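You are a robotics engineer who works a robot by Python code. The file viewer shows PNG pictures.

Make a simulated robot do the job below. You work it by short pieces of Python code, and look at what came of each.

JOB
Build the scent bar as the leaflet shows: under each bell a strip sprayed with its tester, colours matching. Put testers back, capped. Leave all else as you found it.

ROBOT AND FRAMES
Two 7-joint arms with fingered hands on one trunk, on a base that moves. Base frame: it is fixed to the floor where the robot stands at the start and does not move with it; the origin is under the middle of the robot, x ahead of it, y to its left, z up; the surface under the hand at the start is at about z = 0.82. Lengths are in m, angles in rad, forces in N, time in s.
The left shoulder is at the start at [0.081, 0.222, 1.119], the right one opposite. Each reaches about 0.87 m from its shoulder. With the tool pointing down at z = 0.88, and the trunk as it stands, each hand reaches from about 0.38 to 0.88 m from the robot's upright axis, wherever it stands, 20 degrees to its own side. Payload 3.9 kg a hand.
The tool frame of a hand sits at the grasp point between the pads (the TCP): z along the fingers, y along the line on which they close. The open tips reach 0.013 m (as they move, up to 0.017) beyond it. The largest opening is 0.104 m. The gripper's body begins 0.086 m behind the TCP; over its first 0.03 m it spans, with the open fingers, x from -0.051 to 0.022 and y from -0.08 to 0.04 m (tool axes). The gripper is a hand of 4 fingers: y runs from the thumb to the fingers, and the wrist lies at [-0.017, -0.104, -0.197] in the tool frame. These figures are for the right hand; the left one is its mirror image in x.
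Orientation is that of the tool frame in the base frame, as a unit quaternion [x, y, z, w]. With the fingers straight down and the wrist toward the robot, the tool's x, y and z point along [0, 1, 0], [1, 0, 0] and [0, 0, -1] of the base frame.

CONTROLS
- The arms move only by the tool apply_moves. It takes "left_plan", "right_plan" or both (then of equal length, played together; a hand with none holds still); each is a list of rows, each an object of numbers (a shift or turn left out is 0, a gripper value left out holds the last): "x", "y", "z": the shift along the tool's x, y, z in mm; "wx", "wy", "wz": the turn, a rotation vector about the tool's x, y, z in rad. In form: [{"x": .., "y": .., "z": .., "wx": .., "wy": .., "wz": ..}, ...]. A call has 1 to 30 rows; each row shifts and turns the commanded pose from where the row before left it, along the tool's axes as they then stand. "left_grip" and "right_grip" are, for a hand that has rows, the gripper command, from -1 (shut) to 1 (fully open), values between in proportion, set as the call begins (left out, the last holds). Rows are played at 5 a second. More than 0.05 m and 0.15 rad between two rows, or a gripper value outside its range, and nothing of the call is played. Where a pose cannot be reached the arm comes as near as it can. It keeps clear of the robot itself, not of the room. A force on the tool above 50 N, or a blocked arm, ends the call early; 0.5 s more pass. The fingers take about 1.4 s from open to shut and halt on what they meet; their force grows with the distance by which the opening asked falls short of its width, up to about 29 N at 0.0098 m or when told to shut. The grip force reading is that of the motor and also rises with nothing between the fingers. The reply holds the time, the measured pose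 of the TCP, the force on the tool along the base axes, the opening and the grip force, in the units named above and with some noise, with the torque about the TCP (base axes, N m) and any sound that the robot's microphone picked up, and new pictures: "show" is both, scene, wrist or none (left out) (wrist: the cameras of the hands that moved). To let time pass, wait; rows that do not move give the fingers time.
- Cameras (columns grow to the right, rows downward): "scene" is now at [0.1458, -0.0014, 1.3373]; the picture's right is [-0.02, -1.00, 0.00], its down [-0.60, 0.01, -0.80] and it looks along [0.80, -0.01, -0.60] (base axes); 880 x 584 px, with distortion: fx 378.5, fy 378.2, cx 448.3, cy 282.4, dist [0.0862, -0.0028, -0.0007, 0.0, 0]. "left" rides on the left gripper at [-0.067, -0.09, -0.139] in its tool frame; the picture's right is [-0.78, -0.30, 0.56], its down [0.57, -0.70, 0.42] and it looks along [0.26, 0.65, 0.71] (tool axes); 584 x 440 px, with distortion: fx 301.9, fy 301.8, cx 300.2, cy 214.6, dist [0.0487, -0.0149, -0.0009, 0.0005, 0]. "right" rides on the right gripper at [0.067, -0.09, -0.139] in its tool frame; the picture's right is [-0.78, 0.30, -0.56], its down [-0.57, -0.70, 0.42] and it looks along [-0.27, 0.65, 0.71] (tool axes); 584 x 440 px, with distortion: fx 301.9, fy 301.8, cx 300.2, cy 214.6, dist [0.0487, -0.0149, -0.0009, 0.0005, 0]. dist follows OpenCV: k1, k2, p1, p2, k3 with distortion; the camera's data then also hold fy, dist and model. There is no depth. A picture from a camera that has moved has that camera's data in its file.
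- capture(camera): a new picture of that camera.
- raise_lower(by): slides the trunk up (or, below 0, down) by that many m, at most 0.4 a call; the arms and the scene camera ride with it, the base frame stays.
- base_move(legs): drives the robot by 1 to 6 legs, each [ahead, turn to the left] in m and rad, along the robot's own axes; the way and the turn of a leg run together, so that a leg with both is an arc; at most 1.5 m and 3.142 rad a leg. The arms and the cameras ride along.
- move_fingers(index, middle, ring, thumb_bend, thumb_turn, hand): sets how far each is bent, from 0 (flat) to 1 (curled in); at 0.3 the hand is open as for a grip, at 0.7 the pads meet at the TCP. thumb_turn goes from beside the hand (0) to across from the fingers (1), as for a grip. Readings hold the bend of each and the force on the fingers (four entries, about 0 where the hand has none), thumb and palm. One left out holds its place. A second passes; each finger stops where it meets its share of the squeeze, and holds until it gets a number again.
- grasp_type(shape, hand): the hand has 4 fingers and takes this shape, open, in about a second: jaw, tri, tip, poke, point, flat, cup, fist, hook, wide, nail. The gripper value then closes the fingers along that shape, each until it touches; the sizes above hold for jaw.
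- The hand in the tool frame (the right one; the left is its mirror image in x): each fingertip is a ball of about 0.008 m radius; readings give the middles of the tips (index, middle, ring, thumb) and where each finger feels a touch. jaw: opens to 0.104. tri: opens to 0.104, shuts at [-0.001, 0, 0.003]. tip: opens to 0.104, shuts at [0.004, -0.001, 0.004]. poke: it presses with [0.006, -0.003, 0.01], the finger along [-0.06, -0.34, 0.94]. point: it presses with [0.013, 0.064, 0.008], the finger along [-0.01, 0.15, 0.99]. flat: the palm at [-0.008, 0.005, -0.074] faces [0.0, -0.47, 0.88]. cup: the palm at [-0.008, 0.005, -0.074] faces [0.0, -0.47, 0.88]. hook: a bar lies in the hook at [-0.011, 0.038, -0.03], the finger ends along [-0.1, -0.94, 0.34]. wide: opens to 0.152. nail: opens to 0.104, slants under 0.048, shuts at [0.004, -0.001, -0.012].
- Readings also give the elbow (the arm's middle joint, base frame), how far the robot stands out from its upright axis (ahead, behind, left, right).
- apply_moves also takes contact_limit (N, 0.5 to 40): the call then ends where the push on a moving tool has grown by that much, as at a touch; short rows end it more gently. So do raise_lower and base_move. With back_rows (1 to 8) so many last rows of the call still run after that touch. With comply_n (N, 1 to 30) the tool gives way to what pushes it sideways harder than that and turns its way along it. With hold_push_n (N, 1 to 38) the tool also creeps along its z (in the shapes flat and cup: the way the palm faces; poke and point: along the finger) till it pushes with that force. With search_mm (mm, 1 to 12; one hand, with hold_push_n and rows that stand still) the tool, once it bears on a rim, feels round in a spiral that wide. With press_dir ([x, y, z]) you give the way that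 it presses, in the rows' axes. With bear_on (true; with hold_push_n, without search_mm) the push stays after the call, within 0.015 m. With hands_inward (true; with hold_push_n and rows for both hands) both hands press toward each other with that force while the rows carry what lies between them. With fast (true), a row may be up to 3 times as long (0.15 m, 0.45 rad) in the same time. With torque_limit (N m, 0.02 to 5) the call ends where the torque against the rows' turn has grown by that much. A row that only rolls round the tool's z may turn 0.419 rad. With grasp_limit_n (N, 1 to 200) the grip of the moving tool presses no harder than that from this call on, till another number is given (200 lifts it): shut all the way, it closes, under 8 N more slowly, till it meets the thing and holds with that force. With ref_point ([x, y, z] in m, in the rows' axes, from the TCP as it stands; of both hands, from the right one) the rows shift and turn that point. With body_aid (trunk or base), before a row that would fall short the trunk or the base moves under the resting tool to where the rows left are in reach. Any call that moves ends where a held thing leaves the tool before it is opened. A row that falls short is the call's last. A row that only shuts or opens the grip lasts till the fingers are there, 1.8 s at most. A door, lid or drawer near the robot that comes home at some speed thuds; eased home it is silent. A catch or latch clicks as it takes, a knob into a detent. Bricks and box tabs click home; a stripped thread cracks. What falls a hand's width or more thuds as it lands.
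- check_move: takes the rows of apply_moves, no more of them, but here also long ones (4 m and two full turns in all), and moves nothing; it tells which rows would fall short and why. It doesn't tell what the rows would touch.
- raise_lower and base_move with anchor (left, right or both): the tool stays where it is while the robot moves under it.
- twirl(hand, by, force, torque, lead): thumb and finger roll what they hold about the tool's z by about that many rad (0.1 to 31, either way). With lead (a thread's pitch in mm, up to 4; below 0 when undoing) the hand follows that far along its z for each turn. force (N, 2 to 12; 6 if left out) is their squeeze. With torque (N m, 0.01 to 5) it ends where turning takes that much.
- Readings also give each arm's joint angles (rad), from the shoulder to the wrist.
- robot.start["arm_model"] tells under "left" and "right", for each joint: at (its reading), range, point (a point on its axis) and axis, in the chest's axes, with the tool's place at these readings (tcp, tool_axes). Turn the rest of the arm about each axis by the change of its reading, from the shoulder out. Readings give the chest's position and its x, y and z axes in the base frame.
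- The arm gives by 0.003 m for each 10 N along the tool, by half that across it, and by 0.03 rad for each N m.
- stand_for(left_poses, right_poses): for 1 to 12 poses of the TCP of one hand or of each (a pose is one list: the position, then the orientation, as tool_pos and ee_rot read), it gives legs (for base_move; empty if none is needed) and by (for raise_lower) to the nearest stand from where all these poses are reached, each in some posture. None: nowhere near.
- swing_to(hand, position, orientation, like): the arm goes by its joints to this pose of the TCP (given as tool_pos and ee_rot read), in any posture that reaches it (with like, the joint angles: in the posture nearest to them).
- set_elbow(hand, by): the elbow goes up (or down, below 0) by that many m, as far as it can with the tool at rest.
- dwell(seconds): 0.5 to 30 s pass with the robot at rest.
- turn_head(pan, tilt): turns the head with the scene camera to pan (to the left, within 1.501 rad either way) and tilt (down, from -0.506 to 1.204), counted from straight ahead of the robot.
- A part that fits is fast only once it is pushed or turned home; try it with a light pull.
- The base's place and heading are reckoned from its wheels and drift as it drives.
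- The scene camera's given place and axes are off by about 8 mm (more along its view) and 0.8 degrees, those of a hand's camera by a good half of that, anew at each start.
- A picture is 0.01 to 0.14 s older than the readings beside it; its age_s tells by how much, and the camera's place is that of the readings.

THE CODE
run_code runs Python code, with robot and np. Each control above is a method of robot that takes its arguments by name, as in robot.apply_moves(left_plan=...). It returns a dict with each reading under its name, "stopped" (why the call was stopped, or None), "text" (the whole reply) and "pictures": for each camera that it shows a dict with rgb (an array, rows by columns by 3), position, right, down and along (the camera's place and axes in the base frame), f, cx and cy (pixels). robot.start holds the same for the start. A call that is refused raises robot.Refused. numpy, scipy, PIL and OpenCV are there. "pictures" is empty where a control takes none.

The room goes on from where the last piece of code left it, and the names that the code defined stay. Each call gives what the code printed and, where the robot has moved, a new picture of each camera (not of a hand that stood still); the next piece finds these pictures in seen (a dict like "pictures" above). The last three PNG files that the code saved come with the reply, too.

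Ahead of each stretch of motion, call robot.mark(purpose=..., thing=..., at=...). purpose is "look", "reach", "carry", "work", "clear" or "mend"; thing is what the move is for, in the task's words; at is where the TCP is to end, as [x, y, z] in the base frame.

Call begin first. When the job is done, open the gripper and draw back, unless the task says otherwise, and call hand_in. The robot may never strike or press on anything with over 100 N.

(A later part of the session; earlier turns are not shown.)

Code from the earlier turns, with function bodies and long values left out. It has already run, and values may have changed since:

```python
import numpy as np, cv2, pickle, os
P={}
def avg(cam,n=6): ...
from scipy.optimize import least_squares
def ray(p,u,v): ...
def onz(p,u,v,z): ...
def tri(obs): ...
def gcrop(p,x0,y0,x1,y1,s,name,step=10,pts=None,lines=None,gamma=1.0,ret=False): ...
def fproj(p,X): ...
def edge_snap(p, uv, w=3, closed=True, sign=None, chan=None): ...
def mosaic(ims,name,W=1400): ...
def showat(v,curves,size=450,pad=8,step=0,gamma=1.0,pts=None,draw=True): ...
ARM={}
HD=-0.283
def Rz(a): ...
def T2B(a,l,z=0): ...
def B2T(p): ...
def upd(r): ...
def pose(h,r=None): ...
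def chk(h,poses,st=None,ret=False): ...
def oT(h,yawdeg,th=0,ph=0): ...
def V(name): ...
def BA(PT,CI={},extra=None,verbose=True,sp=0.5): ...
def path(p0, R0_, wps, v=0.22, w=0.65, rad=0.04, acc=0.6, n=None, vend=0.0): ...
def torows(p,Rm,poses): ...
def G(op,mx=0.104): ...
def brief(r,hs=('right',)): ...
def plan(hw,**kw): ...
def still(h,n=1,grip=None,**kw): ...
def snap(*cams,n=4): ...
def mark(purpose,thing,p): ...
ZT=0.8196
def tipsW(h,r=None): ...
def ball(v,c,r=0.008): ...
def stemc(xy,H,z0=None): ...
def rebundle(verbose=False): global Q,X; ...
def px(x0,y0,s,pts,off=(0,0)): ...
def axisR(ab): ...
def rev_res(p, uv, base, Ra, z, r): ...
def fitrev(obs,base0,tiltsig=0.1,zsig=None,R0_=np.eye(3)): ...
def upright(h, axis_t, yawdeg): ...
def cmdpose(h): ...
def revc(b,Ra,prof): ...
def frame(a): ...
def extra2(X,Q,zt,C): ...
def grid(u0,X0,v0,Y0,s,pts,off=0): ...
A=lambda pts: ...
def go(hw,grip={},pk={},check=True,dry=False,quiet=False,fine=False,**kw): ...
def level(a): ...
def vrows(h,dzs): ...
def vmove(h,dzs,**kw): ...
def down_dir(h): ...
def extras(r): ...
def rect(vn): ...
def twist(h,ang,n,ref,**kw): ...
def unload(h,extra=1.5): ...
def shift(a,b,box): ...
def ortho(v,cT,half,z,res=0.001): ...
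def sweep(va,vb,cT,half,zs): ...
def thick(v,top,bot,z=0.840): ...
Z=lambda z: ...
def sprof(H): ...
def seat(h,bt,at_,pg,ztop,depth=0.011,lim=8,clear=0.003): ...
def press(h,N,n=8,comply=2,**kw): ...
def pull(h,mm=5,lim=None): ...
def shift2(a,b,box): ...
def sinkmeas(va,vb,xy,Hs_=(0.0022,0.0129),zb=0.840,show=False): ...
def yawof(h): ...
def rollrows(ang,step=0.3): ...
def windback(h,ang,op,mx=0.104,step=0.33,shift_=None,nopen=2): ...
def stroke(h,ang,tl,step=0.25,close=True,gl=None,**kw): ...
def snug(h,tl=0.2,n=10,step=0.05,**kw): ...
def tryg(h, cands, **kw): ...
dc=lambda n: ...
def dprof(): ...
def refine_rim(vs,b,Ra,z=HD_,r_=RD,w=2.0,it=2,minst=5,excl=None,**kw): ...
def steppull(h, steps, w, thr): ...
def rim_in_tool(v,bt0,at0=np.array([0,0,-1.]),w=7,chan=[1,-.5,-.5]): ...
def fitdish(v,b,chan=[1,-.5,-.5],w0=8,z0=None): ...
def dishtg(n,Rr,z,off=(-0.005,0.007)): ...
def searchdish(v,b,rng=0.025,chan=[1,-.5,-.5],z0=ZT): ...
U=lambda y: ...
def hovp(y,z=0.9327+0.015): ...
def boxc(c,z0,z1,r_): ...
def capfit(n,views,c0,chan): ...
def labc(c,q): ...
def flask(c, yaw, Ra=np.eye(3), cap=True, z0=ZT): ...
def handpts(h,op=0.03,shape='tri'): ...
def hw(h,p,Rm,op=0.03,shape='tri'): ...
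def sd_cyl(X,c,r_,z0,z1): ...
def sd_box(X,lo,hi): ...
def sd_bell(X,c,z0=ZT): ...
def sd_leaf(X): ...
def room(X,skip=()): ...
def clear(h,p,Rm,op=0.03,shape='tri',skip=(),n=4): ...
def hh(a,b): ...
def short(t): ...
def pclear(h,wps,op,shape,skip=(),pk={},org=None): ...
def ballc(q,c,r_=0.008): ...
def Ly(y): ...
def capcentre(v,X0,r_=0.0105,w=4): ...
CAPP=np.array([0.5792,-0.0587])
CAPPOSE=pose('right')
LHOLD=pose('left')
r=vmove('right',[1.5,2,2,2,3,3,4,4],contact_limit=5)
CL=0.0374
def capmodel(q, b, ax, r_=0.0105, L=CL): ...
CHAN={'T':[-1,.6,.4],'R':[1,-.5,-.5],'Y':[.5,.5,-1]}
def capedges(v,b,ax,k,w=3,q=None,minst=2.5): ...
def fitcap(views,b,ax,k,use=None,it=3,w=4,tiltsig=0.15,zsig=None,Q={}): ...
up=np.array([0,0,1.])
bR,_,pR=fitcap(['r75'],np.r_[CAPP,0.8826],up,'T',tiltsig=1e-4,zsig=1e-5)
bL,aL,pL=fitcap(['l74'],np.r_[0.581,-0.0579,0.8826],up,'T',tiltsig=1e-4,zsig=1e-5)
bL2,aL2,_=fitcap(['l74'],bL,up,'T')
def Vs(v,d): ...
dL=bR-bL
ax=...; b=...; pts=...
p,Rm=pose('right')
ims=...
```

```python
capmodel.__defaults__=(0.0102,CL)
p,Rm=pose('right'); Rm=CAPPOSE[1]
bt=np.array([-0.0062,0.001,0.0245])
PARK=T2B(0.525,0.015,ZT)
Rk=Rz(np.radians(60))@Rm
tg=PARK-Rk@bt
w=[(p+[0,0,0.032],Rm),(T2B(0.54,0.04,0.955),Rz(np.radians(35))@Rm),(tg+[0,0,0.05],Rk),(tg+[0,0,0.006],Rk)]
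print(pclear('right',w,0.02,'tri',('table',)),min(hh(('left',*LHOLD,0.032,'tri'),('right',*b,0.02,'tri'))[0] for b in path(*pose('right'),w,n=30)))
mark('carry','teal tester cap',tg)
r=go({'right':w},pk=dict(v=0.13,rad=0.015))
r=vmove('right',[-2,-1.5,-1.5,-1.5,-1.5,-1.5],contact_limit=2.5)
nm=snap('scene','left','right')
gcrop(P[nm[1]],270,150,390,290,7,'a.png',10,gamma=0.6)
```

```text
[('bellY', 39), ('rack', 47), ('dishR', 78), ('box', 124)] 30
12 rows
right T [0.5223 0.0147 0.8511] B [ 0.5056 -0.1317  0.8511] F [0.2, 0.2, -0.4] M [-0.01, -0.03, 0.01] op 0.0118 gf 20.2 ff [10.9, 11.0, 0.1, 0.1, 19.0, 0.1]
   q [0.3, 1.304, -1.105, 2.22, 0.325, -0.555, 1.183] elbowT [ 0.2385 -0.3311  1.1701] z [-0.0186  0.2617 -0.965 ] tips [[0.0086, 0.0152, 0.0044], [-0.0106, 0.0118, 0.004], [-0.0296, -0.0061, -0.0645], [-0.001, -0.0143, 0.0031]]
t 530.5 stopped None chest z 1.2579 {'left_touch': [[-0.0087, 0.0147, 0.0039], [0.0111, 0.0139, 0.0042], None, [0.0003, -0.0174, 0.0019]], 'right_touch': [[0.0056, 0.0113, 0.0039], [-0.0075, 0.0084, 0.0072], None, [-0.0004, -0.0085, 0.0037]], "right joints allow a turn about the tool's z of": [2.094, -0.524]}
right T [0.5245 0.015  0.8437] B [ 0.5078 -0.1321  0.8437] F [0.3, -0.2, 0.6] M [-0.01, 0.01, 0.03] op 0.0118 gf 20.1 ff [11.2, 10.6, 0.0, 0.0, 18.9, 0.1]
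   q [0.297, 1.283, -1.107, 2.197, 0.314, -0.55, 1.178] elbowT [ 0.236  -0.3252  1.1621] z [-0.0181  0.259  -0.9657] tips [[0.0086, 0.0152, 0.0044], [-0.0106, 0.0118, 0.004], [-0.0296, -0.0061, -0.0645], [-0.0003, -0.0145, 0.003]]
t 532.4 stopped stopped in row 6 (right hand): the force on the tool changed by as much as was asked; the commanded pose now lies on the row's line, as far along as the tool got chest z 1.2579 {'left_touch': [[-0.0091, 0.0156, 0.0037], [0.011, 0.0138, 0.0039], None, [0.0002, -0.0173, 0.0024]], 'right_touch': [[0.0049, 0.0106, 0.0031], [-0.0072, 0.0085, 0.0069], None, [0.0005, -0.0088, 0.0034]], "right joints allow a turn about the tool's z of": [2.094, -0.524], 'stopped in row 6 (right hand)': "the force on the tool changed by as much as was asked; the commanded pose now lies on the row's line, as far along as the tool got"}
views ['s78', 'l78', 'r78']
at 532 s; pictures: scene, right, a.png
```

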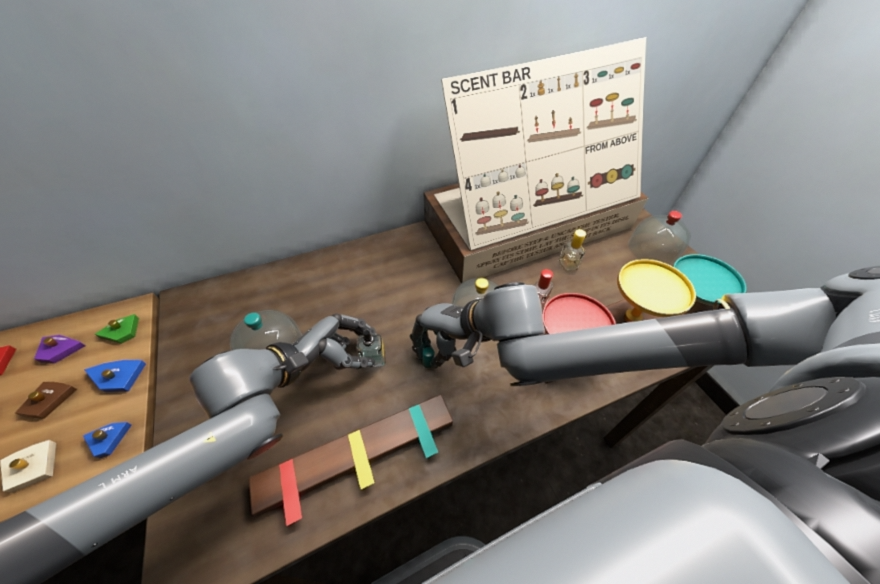

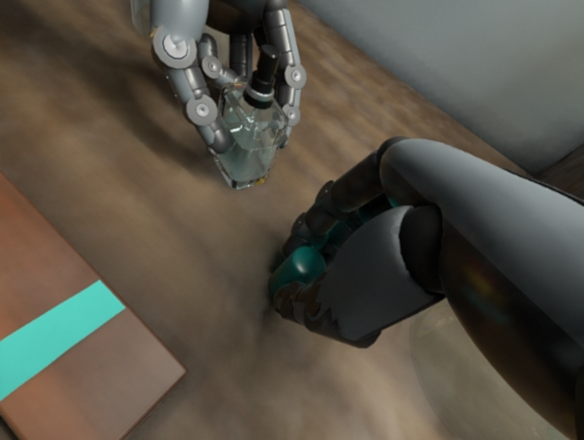

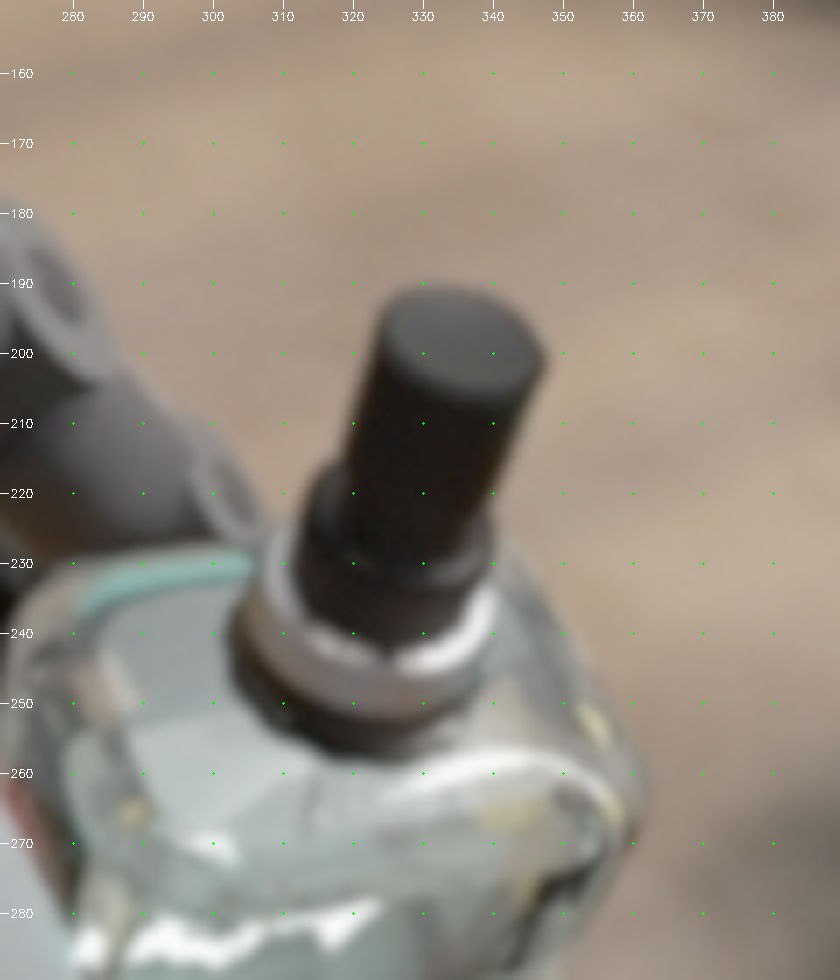

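```python
Pq=avg('right',12); Pl=avg('left',12); Ps=avg('scene',12)
ims=[gcrop(Pq,235,30,295,125,9,None,10,ret=True,gamma=0.5),gcrop(Pl,305,180,360,245,12,None,10,ret=True,gamma=0.45),gcrop(Ps,350,315,395,370,12,None,10,ret=True,gamma=0.5)]
mosaic(ims,'a.png',1900)
for v in ('r78','l78','s78'):
    d=B2T(V(v)['position']-np.r_[CAPP,0.91]); print(v,'camera seen from the pump at',np.degrees(np.arctan2(d[1],d[0])),np.degrees(np.arctan2(d[2],np.hypot(*d[:2]))),np.linalg.norm(d))
print(tri([(V('r78'),271,49),(Vs('l78',dL),335.5,198.5)]))
```

```text
r78 camera seen from the pump at -145.19600099028827 26.54308539102033 0.19096929482568967
l78 camera seen from the pump at 123.75117567698437 38.41083646521158 0.1349503915067139
s78 camera seen from the pump at 176.7869482029839 57.01238606574484 0.6567921410927036
(array([ 0.5795, -0.0596,  0.9135]), [array([-1.8,  1.5]), array([-0. , -2.8])])
at 532 s; pictures: a.png
```

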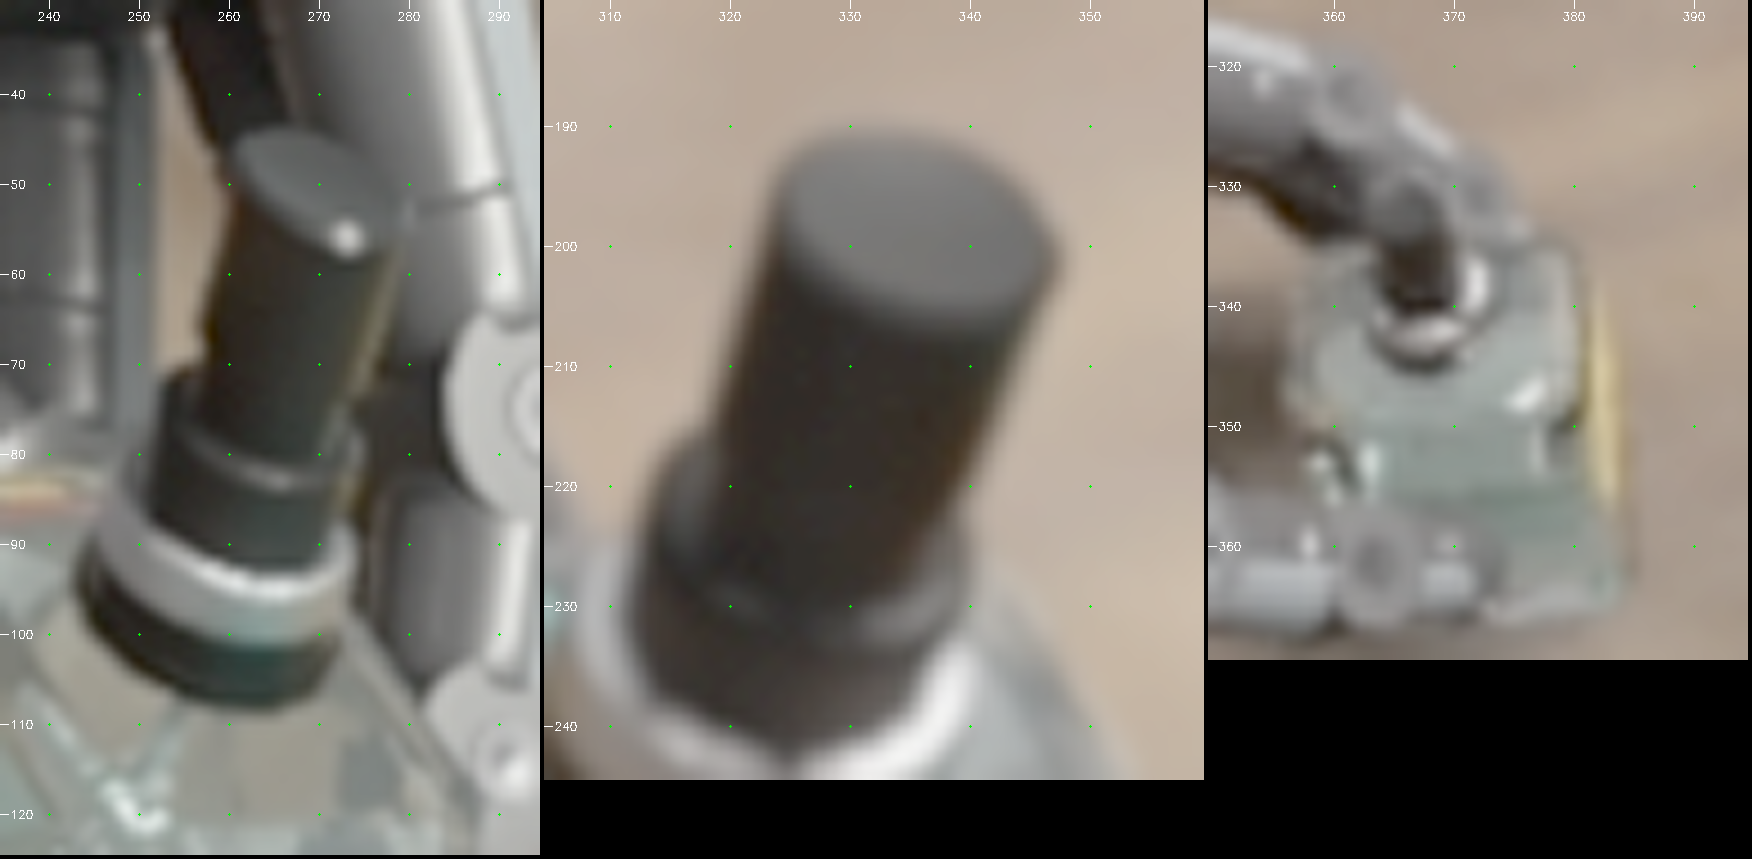

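```python
PUMP=np.r_[0.579,-0.0592,0.9135]
def facing(head,pitch,roll):
    # right tool pose whose z looks back at a nozzle that sprays toward 'head' (table deg)
    return oT('right',head,0,-(90-pitch))@Rz(np.radians(-roll))
def present(pump,head,pitch,roll,dist=0.055,sx=-0.032,dz=-0.007):
    Rm=facing(head,pitch,roll); t=pump+T2B(np.cos(np.radians(head)),np.sin(np.radians(head)))*dist+[0,0,dz]
    return t-Rm@np.array([sx,0,0.0036]),Rm
Rs=oT('right',90); ps=T2B(0.3855,0.0705,0.8442)
print('pick',clear('right',ps,Rs,0.04,'tri'),short(chk('right',[(pose('right')[0]+[0,0,0.06],pose('right')[1]),(ps+[0,0,0.04],Rs),(ps,Rs)])))
PK=np.array([-0.006,-0.003,0.010])
for yl,th,ph in [(-20,15,20),(-40,15,20),(-20,30,10),(-40,30,10)]:
    Rl=oT('left',yl,th,ph); pl=PUMP-Rl@PK
    print('press',yl,th,ph,short(chk('left',[(pl+[0,0,0.02],Rl),(pl,Rl)])),clear('left',pl,Rl,0.0,'tip',n=2))
Rl=oT('left',-30,20,15); pl=PUMP-Rl@PK
for pitch in (20,35):
  for roll in (0,25,50,75):
    pp,Rp=present(PUMP,-20,pitch,roll)
    t=chk('right',[(ps+[0,0,0.04],Rs),(ps,Rs),(ps+[0,0,0.08],Rs),(T2B(0.58,0.0,0.97),oT('right',30,10,-20)),(pp,Rp)])
    print(pitch,roll,'strip dir',B2T(-Rp[:,0]),clear('right',pp,Rp,0.02,'tri',n=3),hh(('left',pl,Rl,0.0,'tip'),('right',pp,Rp,0.02,'tri'))[0],short(t))
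```

```text
pick [('rack', -4), ('table', 14), ('dishR', 117), ('bellY', 151)] ok
press -20 15 20 ok [('table', 90), ('bellT', 104)]
press -40 15 20 ok [('table', 90), ('bellT', 103)]
press -20 30 10 ok [('bellT', 89), ('table', 89)]
press -40 30 10 ok [('bellT', 87), ('table', 89)]
20 0 strip dir [-0.342  -0.9397  0.    ] [('table', 59), ('wall', 72), ('bellT', 92)] 14 ok
20 25 strip dir [-0.1741 -0.9011 -0.3971] [('table', 61), ('wall', 86), ('bellT', 92)] 10 ok
20 50 strip dir [ 0.0264 -0.6936 -0.7198] [('leaf', 54), ('table', 67), ('wall', 93)] 11 ok
20 75 strip dir [ 0.2219 -0.3562 -0.9077] [('leaf', 25), ('box', 75), ('table', 77)] 5 ok
35 0 strip dir [-0.342  -0.9397  0.    ] [('table', 64), ('bellT', 94), ('wall', 117)] 9 ok
35 25 strip dir [-0.0822 -0.9346 -0.3462] [('table', 73), ('bellT', 93), ('leaf', 121)] 4 ok
35 50 strip dir [ 0.193  -0.7543 -0.6275] [('table', 79), ('leaf', 79), ('bellT', 101)] 6 ok
35 75 strip dir [ 0.4321 -0.4327 -0.7912] [('leaf', 41), ('table', 88), ('box', 107)] 3 ok
at 532 s; pictures: scene
```

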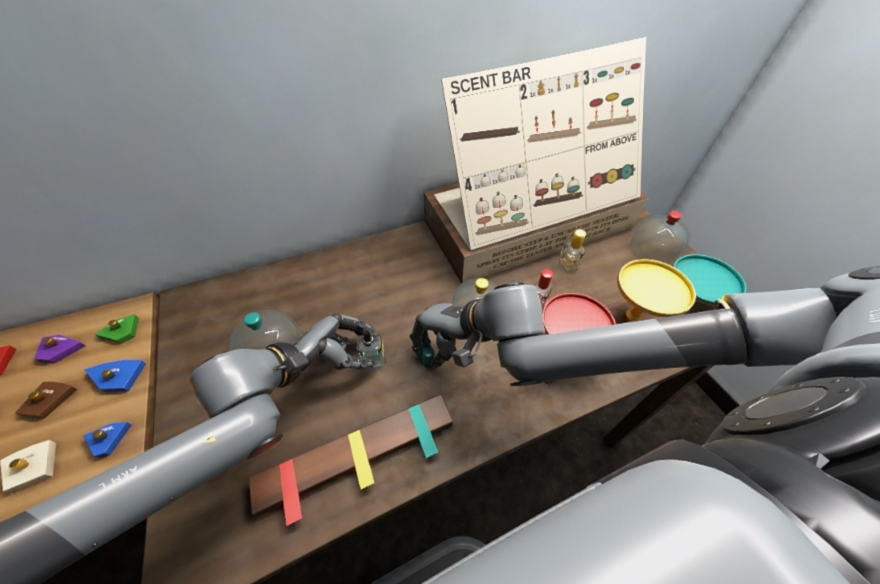

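```python
pp,Rp=present(PUMP,-20,20,0,0.06)
for yl in (-70,-50,-30,-10,20):
    out=[]
    for th,ph in [(0,20),(15,20),(30,20),(30,10),(45,15),(15,30)]:
        Rl=oT('left',yl,th,ph); pl=PUMP-Rl@PK; fd=Rl@np.array([0.06,-0.34,0.94])
        out.append(((th,ph),hh(('left',pl,Rl,0.0,'tip'),('right',pp,Rp,0.02,'tri')),round(np.degrees(np.arccos(-fd[2]))),short(chk('left',[(pl+[0,0,0.02],Rl),(pl,Rl)]))[:12]))
    print(yl,out)
```

```text
-70 [((0, 20), (21, 26, 38), 2, 'ok'), ((15, 20), (6, 26, 38), 10, 'ok'), ((30, 20), (-8, 28, 40), 25, 'ok'), ((30, 10), (-9, 22, 37), 27, 'ok'), ((45, 15), (-18, 22, 38), 40, 'ok'), ((15, 30), (9, 27, 39), 14, 'ok')]
-50 [((0, 20), (24, 24, 38), 2, 'ok'), ((15, 20), (10, 24, 38), 10, 'ok'), ((30, 20), (-4, 24, 39), 25, 'ok'), ((30, 10), (-10, 24, 39), 27, 'ok'), ((45, 15), (-12, 24, 40), 40, 'ok'), ((15, 30), (17, 24, 38), 14, 'ok')]
-30 [((0, 20), (34, 24, 39), 2, 'ok'), ((15, 20), (24, 24, 39), 10, 'ok'), ((30, 20), (15, 24, 40), 25, 'ok'), ((30, 10), (10, 24, 40), 27, 'ok'), ((45, 15), (8, 24, 40), 40, 'ok'), ((15, 30), (32, 24, 39), 14, 'ok')]
-10 [((0, 20), (41, 8, 40), 2, 'ok'), ((15, 20), (37, 14, 40), 10, 'ok'), ((30, 20), (32, 14, 40), 25, 'ok'), ((30, 10), (25, 14, 40), 27, 'ok'), ((45, 15), (24, 14, 40), 40, 'ok'), ((15, 30), (42, 9, 40), 14, 'ok')]
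20 [((0, 20), (39, 8, 40), 2, 'ok'), ((15, 20), (40, 8, 40), 10, 'ok'), ((30, 20), (40, 8, 40), 25, 'ok'), ((30, 10), (37, 8, 40), 27, 'ok'), ((45, 15), (39, 8, 40), 40, 'ok'), ((15, 30), (42, 9, 40), 14, 'ok')]
at 532 s; pictures: scene
```

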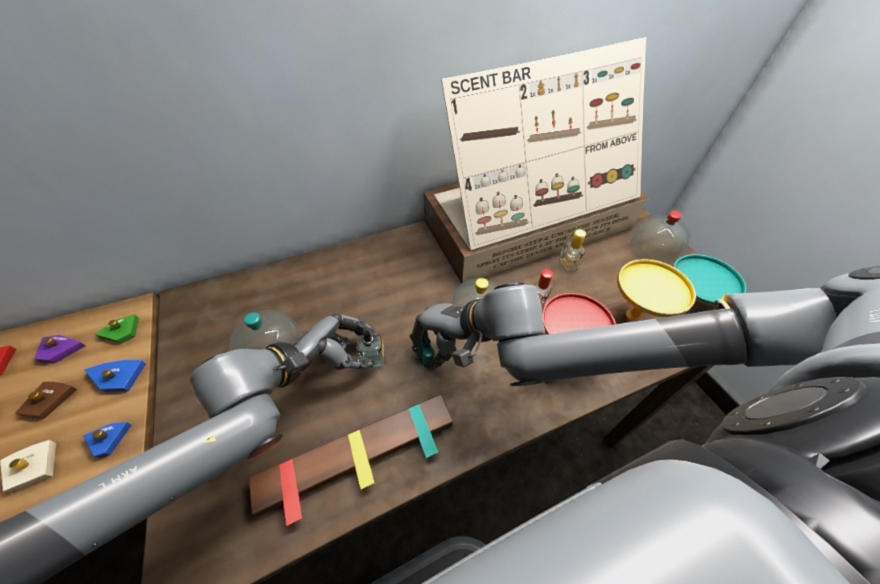

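```python
def go2(hwp,grip={},lead=0,pk={},dry=False,fine=False,delay={},quiet=False,**kw):
    # like go, with 'lead' still rows first (for the fingers) and a start delay in rows for each hand
    org={h:(pose(h) if fine else cmdpose(h)) for h in hwp}
    ps={h:path(*org[h],hwp[h],**pk) for h in hwp}
    n=max(len(ps[h])+delay.get(h,0) for h in ps)
    rows={}
    for h in ps:
        d=delay.get(h,0)
        if len(ps[h])+d!=n: ps[h]=path(*org[h],hwp[h],**{**pk,'n':n-d})
        rows[h]=[{'x':0.0}]*(lead+d)+torows(*org[h],ps[h]); ps[h]=[org[h]]*(lead+d)+ps[h]
    if n+lead>30: raise RuntimeError('too long %d'%(n+lead))
    t=robot.check_move(**{h+'_plan':rows[h] for h in rows})['text']
    if dry: print('DRY',n+lead,t.split('\n')[0][:200]); return ps
    if not t.startswith('every'): print('CHECK',t); raise RuntimeError('out of reach')
    r=upd(robot.apply_moves(**{h+'_plan':rows[h] for h in rows},**{h+'_grip':g for h,g in grip.items()},**kw))
    if not quiet: print(n+lead,'rows'); brief(r,list(hwp))
    return r
PARKPOSE=pose('right'); p,Rm=PARKPOSE
hov=ps+[0,0,0.03]
w=[(p+[0,0,0.055],Rm),(T2B(0.43,0.05,0.915),oT('right',75,3)),(hov,Rs)]
print(pclear('right',w,0.042,'tri',('table',)),min(hh(('left',*LHOLD,0.032,'tri'),('right',*b,0.04,'tri'))[0] for b in path(p,Rm,w,n=30)))
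mark('reach','teal strip',hov)
r=go2({'right':w},grip={'right':G(0.042)},lead=3,pk=dict(v=0.15,rad=0.02))
nm=snap('scene','left','right')
```

```text
[('rack', 21), ('bellY', 38), ('dishR', 75), ('box', 123)] 58
16 rows
right T [0.3839 0.071  0.8752] B [ 0.3885 -0.039   0.8752] F [-0.3, -0.3, -0.2] M [-0.04, 0.0, -0.02] op 0.0421 gf 0.1 ff [0.1, 0.1, 0.0, 0.0, 0.0, 0.0]
   q [1.361, 1.346, -2.236, 2.485, 0.564, -0.255, 0.267] elbowT [ 0.3418 -0.2959  1.2944] z [-0.0023 -0.0017 -1.    ] tips [[0.0089, 0.0286, 0.004], [-0.0111, 0.0289, 0.0047], [-0.03, -0.007, -0.0547], [0.0, -0.0294, 0.0028]]
t 537.5 stopped None chest z 1.2565 {'left_touch': [[-0.0088, 0.0154, 0.0036], [0.012, 0.0136, 0.004], None, [0.0001, -0.0174, 0.0023]], "right joints allow a turn about the tool's z of": [0.873, -0.175]}
views ['s79', 'l79', 'r79']
at 537 s; pictures: scene, right
```

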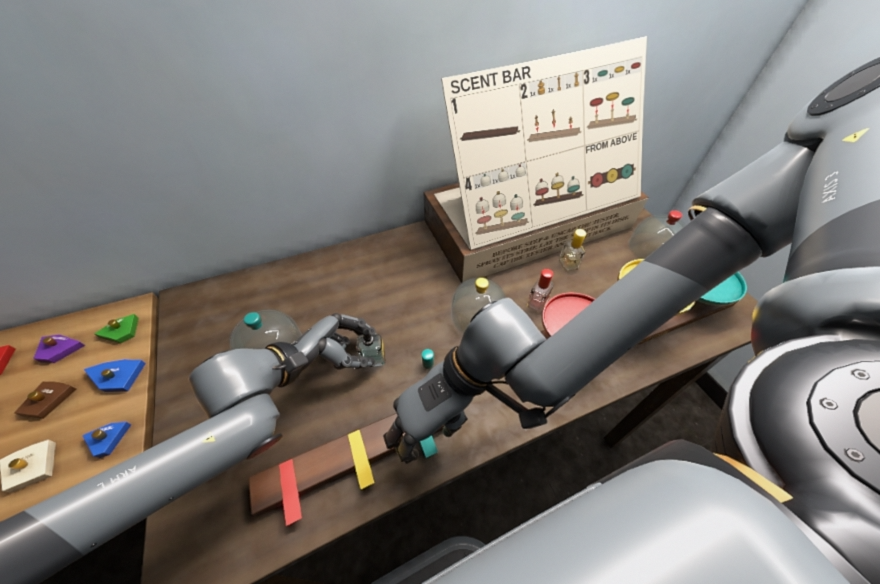

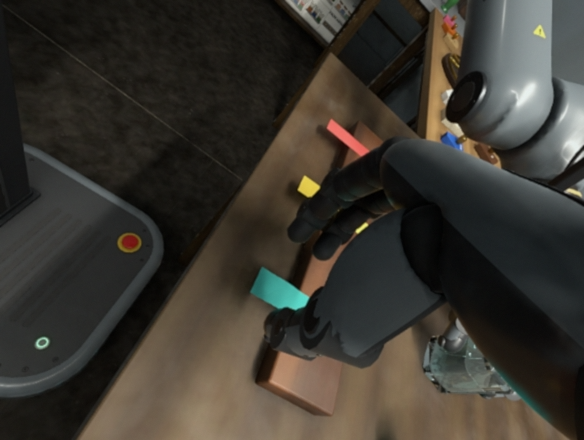

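```python
ims=[gcrop(P['r79'],235,250,345,420,6,None,10,ret=True),gcrop(P['r78'],0,260,200,440,4.5,None,10,ret=True)]
mosaic(ims,'a.png',1700)
```

```text
at 537 s; pictures: a.png
```

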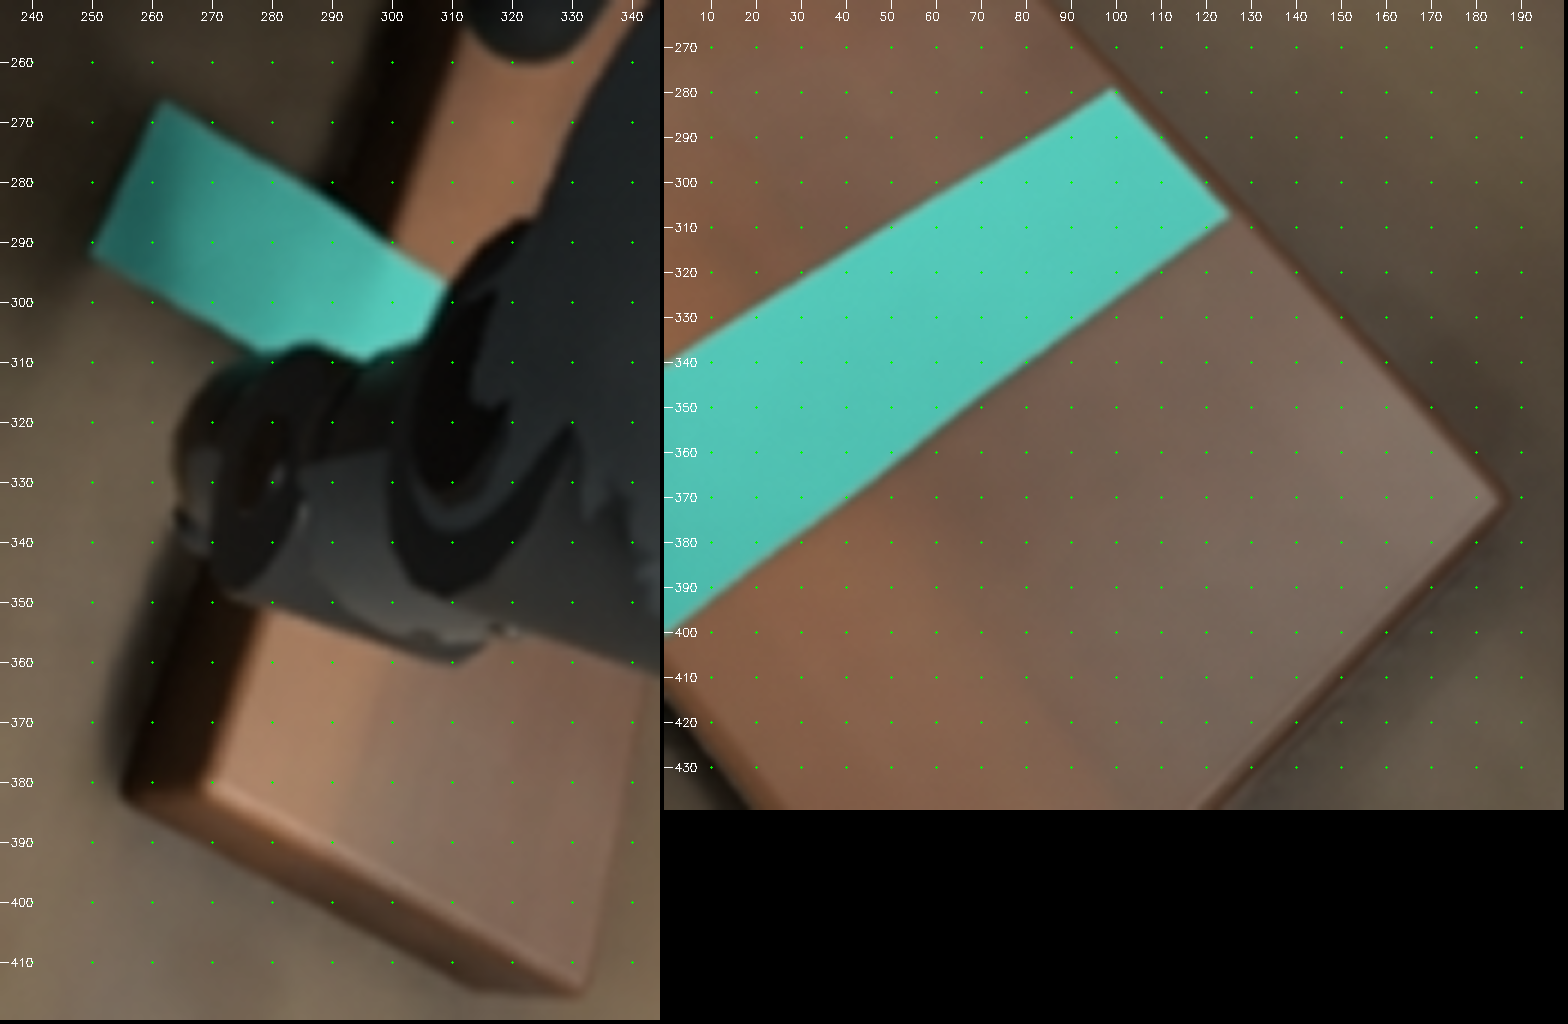

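```python
v=V('r79')
def onl(v,u,w,l):
    o,d=ray(v,u,w); o,d=B2T(o),Rz(-HD)@d; return o+d*(l-o[1])/d[1]
print('rack front corner',tri([(v,268,382),(V('s69'),452.5,420)]),B2T(onz(v,268,382,0.840)),'foot',B2T(onz(v,255,383,ZT)))
print('rack back corner',tri([(v,333,416),(V('r78'),187.5,371)]),B2T(onz(v,333,416,0.840)),B2T(onz(V('r78'),187.5,371,0.84)))
print('front edge',B2T(onz(v,299.5,289,0.840)),B2T(onz(v,311,256,0.840)))
print('strip far end',[B2T(onz(V('r78'),*q,0.8402)) for q in [(99.3,278.8),(125.7,307),(0,340.5),(0,400.5)]])
e=B2T(onz(v,309,296.7,0.8402)); print('edge on rack',e)
for q in [(299.5,289.5),(290,282.5),(280,276.5),(270,270.7),(262,266)]: print(q,onl(v,*q,e[1]))
for q in [(249.5,292),(260,298),(270,303.5),(277,307.7)]: print(q,onl(v,*q,e[1]-0.02))
for q,s in [((262,266),(426,457.3)),((249.5,292),(438.3,451.3))]:
    X,res=tri([(v,*q),(V('s69'),*s)]); print(B2T(X),res)
```

```text
rack front corner (array([ 0.3957, -0.0929,  0.8407]), [array([-0., -0.]), array([ 0., -0.])]) [0.4063 0.0214 0.84  ] foot [0.408  0.0222 0.8196]
rack back corner (array([ 0.4408, -0.1068,  0.8429]), [array([-0.1,  1.3]), array([-1.2, -0.8])]) [0.4552 0.0218 0.84  ] [0.4536 0.0202 0.84  ]
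front edge [0.4062 0.0821 0.84  ] [0.4064 0.1115 0.84  ]
strip far end [array([0.453 , 0.0789, 0.8402]), array([0.4529, 0.0603, 0.8402]), array([0.4165, 0.0792, 0.8402]), array([0.4071, 0.0599, 0.8402])]
edge on rack [0.4151 0.081  0.8402]
(299.5, 289.5) [0.4056 0.081  0.8414]
(290, 282.5) [0.3966 0.081  0.8424]
(280, 276.5) [0.3883 0.081  0.8419]
(270, 270.7) [0.3803 0.081  0.8412]
(262, 266) [0.3739 0.081  0.8407]
(249.5, 292) [0.3737 0.061  0.8404]
(260, 298) [0.3815 0.061  0.8409]
(270, 303.5) [0.389  0.061  0.8416]
(277, 307.7) [0.3945 0.061  0.8417]
[0.3728 0.0808 0.8409] [array([-1.3, -0.7]), array([-0.2, -0.7])]
[0.3726 0.0605 0.8414] [array([-1.1, -0.6]), array([-0.1, -0.5])]
at 537 s; pictures: none, as the robot has not moved
```

```python
ps=T2B(0.386,0.0708,0.845)
mark('reach','teal strip',ps)
r=go({'right':[(ps+[0,0,0.012],Rs),(ps,Rs)]},grip={'right':G(0.034)},pk=dict(v=0.05,rad=0.005))
p,Rm=pose('right'); print(B2T(p)-B2T(ps),[B2T(t) for t in tipsW('right')])
nm=snap('right')
gcrop(P[nm[0]],235,210,345,350,6,'a.png',10,gamma=0.7)
```

```text
4 rows
right T [0.386  0.0696 0.8442] B [ 0.3901 -0.041   0.8442] F [-0.6, 0.3, 0.6] M [0.0, -0.01, -0.02] op 0.0326 gf 0.0 ff [0.0, 0.3, 0.0, 0.0, 0.1, 0.1]
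   q [1.23, 1.293, -2.168, 2.398, 0.494, -0.244, 0.29] elbowT [ 0.3448 -0.2981  1.2629] z [-0.004   0.0006 -1.    ] tips [[0.008, 0.0244, 0.0041], [-0.0116, 0.0251, 0.005], [-0.03, -0.007, -0.0547], [-0.0001, -0.0257, 0.0033]]
t 538.7 stopped None chest z 1.2566 {'left_touch': [[-0.0093, 0.015, 0.0042], [0.0115, 0.0134, 0.004], None, [-0.0007, -0.0172, 0.0024]], 'right_touch': [None, [-0.0181, 0.0248, 0.0053], None, None], "right joints allow a turn about the tool's z of": [2.967, -0.349]}
[ 0.     -0.0012 -0.0008] [array([0.3781, 0.094 , 0.8401]), array([0.3977, 0.0946, 0.8391]), array([0.4162, 0.0625, 0.8988]), array([0.3861, 0.0439, 0.8409])]
views ['r80']
at 539 s; pictures: scene, right, a.png
```

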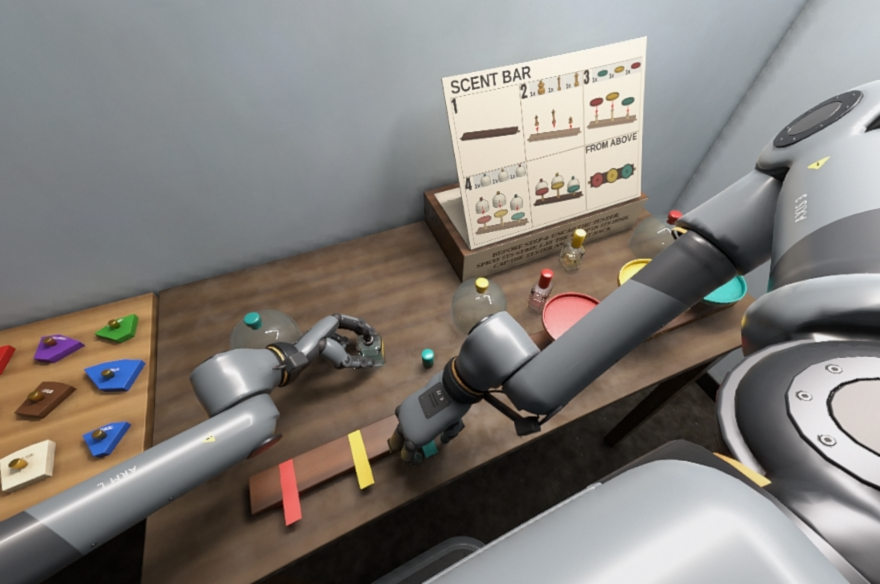

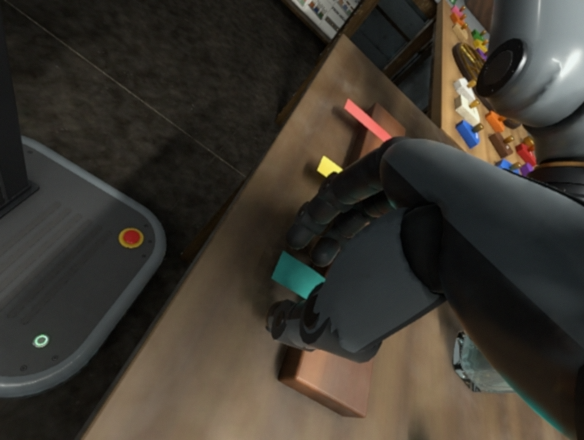

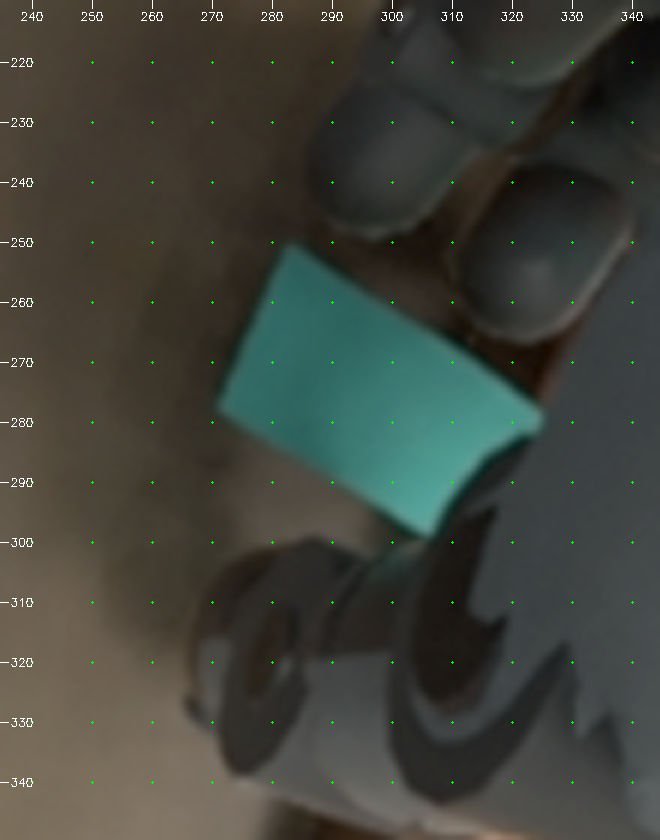

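```python
d=Rm.T@T2B(-1.0,1.0,1.3)
r=upd(robot.apply_moves(right_plan=[dict(zip('xyz',map(float,d)))]+[{'x':0.0}]*4,right_grip=G(0.011),grasp_limit_n=3)); brief(r)
r=upd(robot.dwell(seconds=0.6)); brief(r)
nm=snap('right','scene')
gcrop(P[nm[0]],235,210,345,350,6,'a.png',10,gamma=0.7)
```

```text
right T [0.3855 0.071  0.8458] B [ 0.39   -0.0395  0.8458] F [0.2, 0.3, -0.5] M [0.01, -0.01, 0.01] op 0.0112 gf 2.1 ff [0.0, 0.0, 0.1, 0.0, 0.1, 0.0]
   q [1.23, 1.295, -2.166, 2.403, 0.494, -0.25, 0.29] elbowT [ 0.3441 -0.2992  1.2682] z [-0.004   0.0006 -1.    ] tips [[0.0084, 0.012, 0.0033], [-0.0113, 0.0129, 0.0031], [-0.0307, -0.0072, -0.0574], [-0.0005, -0.0112, 0.0022]]
t 540.2 stopped None chest z 1.2566 {'left_mean force': [0.11, 0.29, 0.51], 'left_touch': [[-0.0092, 0.0147, 0.0042], [0.011, 0.0137, 0.0043], None, [-0.0006, -0.0172, 0.0022]], 'right_mean force': [-0.07, 0.05, 0.02], "right joints allow a turn about the tool's z of": [2.967, -0.349]}
right T [0.3855 0.071  0.8458] B [ 0.39   -0.0395  0.8458] F [0.0, 0.2, -0.3] M [-0.01, -0.01, -0.02] op 0.0112 gf 0.1 ff [0.0, 0.0, 0.1, 0.0, 0.0, 0.1]
   q [1.23, 1.295, -2.166, 2.403, 0.494, -0.25, 0.29] elbowT [ 0.3441 -0.2992  1.2682] z [-0.004   0.0006 -1.    ] tips [[0.0085, 0.013, 0.003], [-0.0104, 0.0121, 0.0038], [-0.0298, -0.0078, -0.0554], [0.0002, -0.0129, 0.0031]]
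t 540.8 stopped None chest z 1.2566 {'left_mean force': [-0.06, 0.38, 0.37], 'left_touch': [[-0.0091, 0.0155, 0.0041], [0.011, 0.0141, 0.0039], None, [0.0, -0.0173, 0.0019]], 'right_mean force': [-0.13, -0.04, 0.35]}
views ['r81', 's81']
at 541 s; pictures: scene, right, a.png
```

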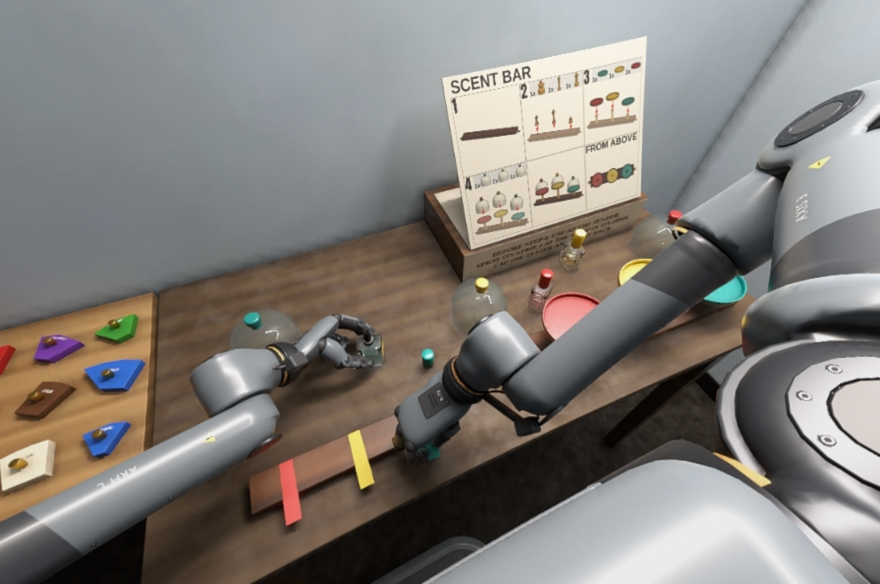

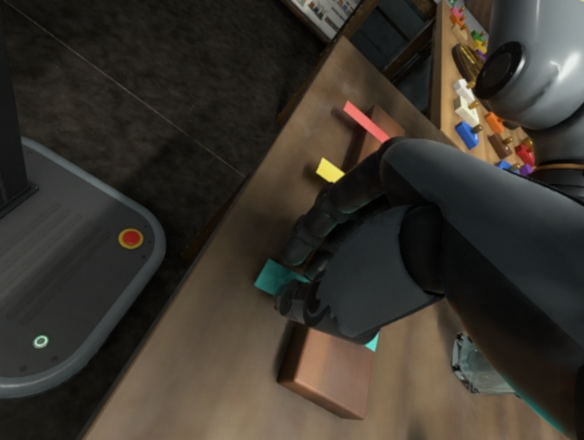

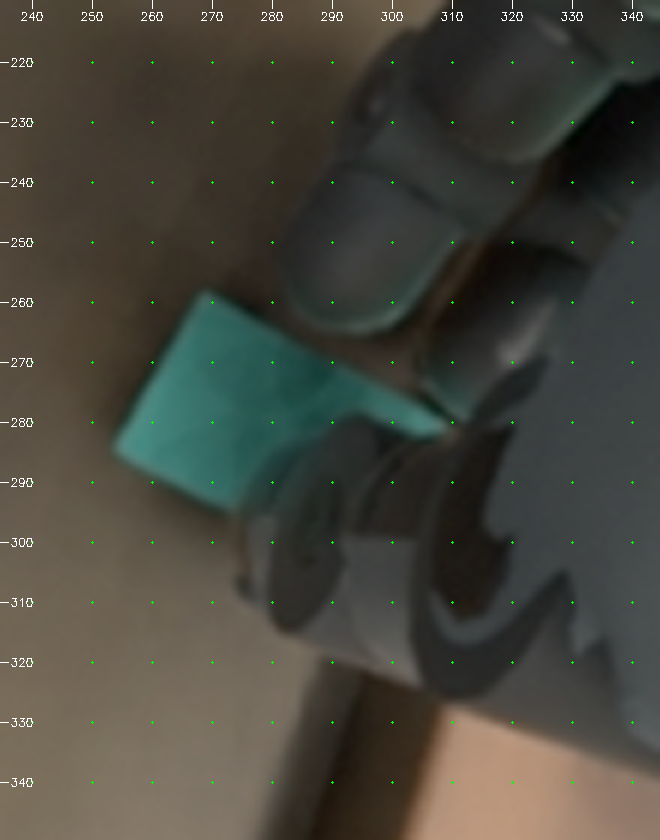

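```python
ims=[gcrop(P['r81'],240,240,400,370,5,None,10,ret=True,gamma=0.7),gcrop(P['s81'],385,395,460,475,9,None,10,ret=True,gamma=0.6)]
mosaic(ims,'a.png',1700)
v=V('r81')
for q,l in [((269,258),0.081),((253.3,285),0.061),((290,270),0.081),((309,281),0.081),((274,295),0.061),((374.5,350.5),0.061)]: print(q,onl(v,*q,l))
print([B2T(t) for t in tipsW('right')])
```

```text
(269, 258) [0.3726 0.081  0.8287]
(253.3, 285) [0.3712 0.061  0.8269]
(290, 270) [0.3881 0.081  0.8305]
(309, 281) [0.4026 0.081  0.832 ]
(274, 295) [0.3845 0.061  0.83  ]
(374.5, 350.5) [0.4581 0.061  0.8386]
[array([0.377 , 0.084 , 0.8428]), array([0.3959, 0.0831, 0.842 ]), array([0.4155, 0.0631, 0.9011]), array([0.3853, 0.0581, 0.8427])]
at 541 s; pictures: a.png
```

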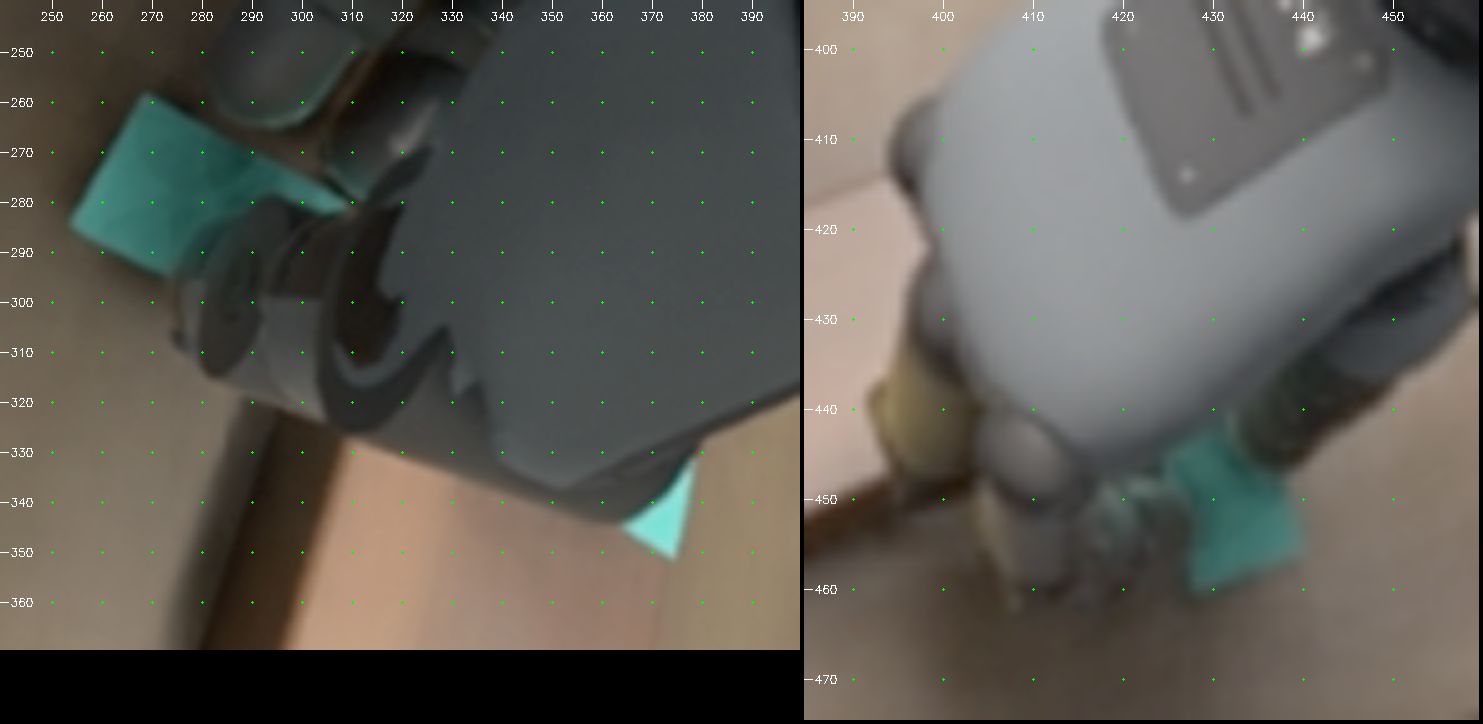

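```python
SL={'T':0.0708,'Y':0.1706,'R':0.2705}
p0,R0c=pose('right')
for name,yaw,ph in [('A',90,25),('A',90,32),('A',90,40),('A',100,35),('A',80,35),('B',90,-30),('B',90,-40),('C',-90,-35),('C',-90,-50),('C',-75,-45)]:
    Rm=oT('right',yaw,0,ph); out=[]
    for k,l in SL.items():
        t=T2B(0.388,l,0.846)
        mid=[(T2B(0.45,0.03,0.92),oT('right',0,0,ph/2))] if name=='C' else []
        out.append(k+':'+short(chk('right',[(p0+[0,0,0.04],R0c)]+mid+[(t+[0,0,0.04],Rm),(t,Rm)]))[:48])
    print(name,yaw,ph,clear('right',T2B(0.388,0.0708,0.846),Rm,0.03,'tip',n=3),out)
print(ARM['right']['lo'],ARM['right']['hi'])
```

```text
A 90 25 [('rack', 3), ('table', 7), ('dishR', 42)] ['T:ok', 'Y:ok', 'R:ok']
A 90 32 [('rack', 2), ('table', 5), ('dishR', 18)] ['T:ok', 'Y:ok', 'R:ok']
A 90 40 [('dishR', -5), ('rack', 1), ('table', 2)] ['T:ok', 'Y:ok', 'R:ok']
A 100 35 [('rack', -4), ('table', 4), ('dishR', 6)] ['T:ok', 'Y:ok', 'R:ok']
A 80 35 [('table', 4), ('rack', 7), ('dishR', 24)] ['T:ok', 'Y:ok', 'R:ok']
B 90 -30 [('table', 4), ('rack', 8), ('bellY', 196)] ['T:ok', 'Y:ok', 'R:row 2: the arm would meet the other arm; short b']
B 90 -40 [('rack', 0), ('table', 1), ('bellY', 198)] ['T:ok', 'Y:ok', 'R:row 2: the arm would meet the other arm; short b']
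C -90 -35 [('rack', -7), ('table', 3), ('board', 161)] ['T:ok', "Y:row 3: the arm would meet the robot's body; shor", "R:row 3: the arm would meet the robot's body; shor"]
C -90 -50 [('rack', -9), ('table', -1), ('board', 143)] ['T:ok', 'Y:ok', 'R:ok']
C -75 -45 [('rack', -13), ('table', 0), ('board', 144)] ['T:ok', 'Y:ok', 'R:ok']
[-1.1519 -0.4014 -2.5656  0.0349 -2.8623 -2.0071 -3.002 ] [2.9671 2.5656 2.5656 2.5133 2.8623 2.0071 3.002 ]
at 541 s; pictures: scene
```

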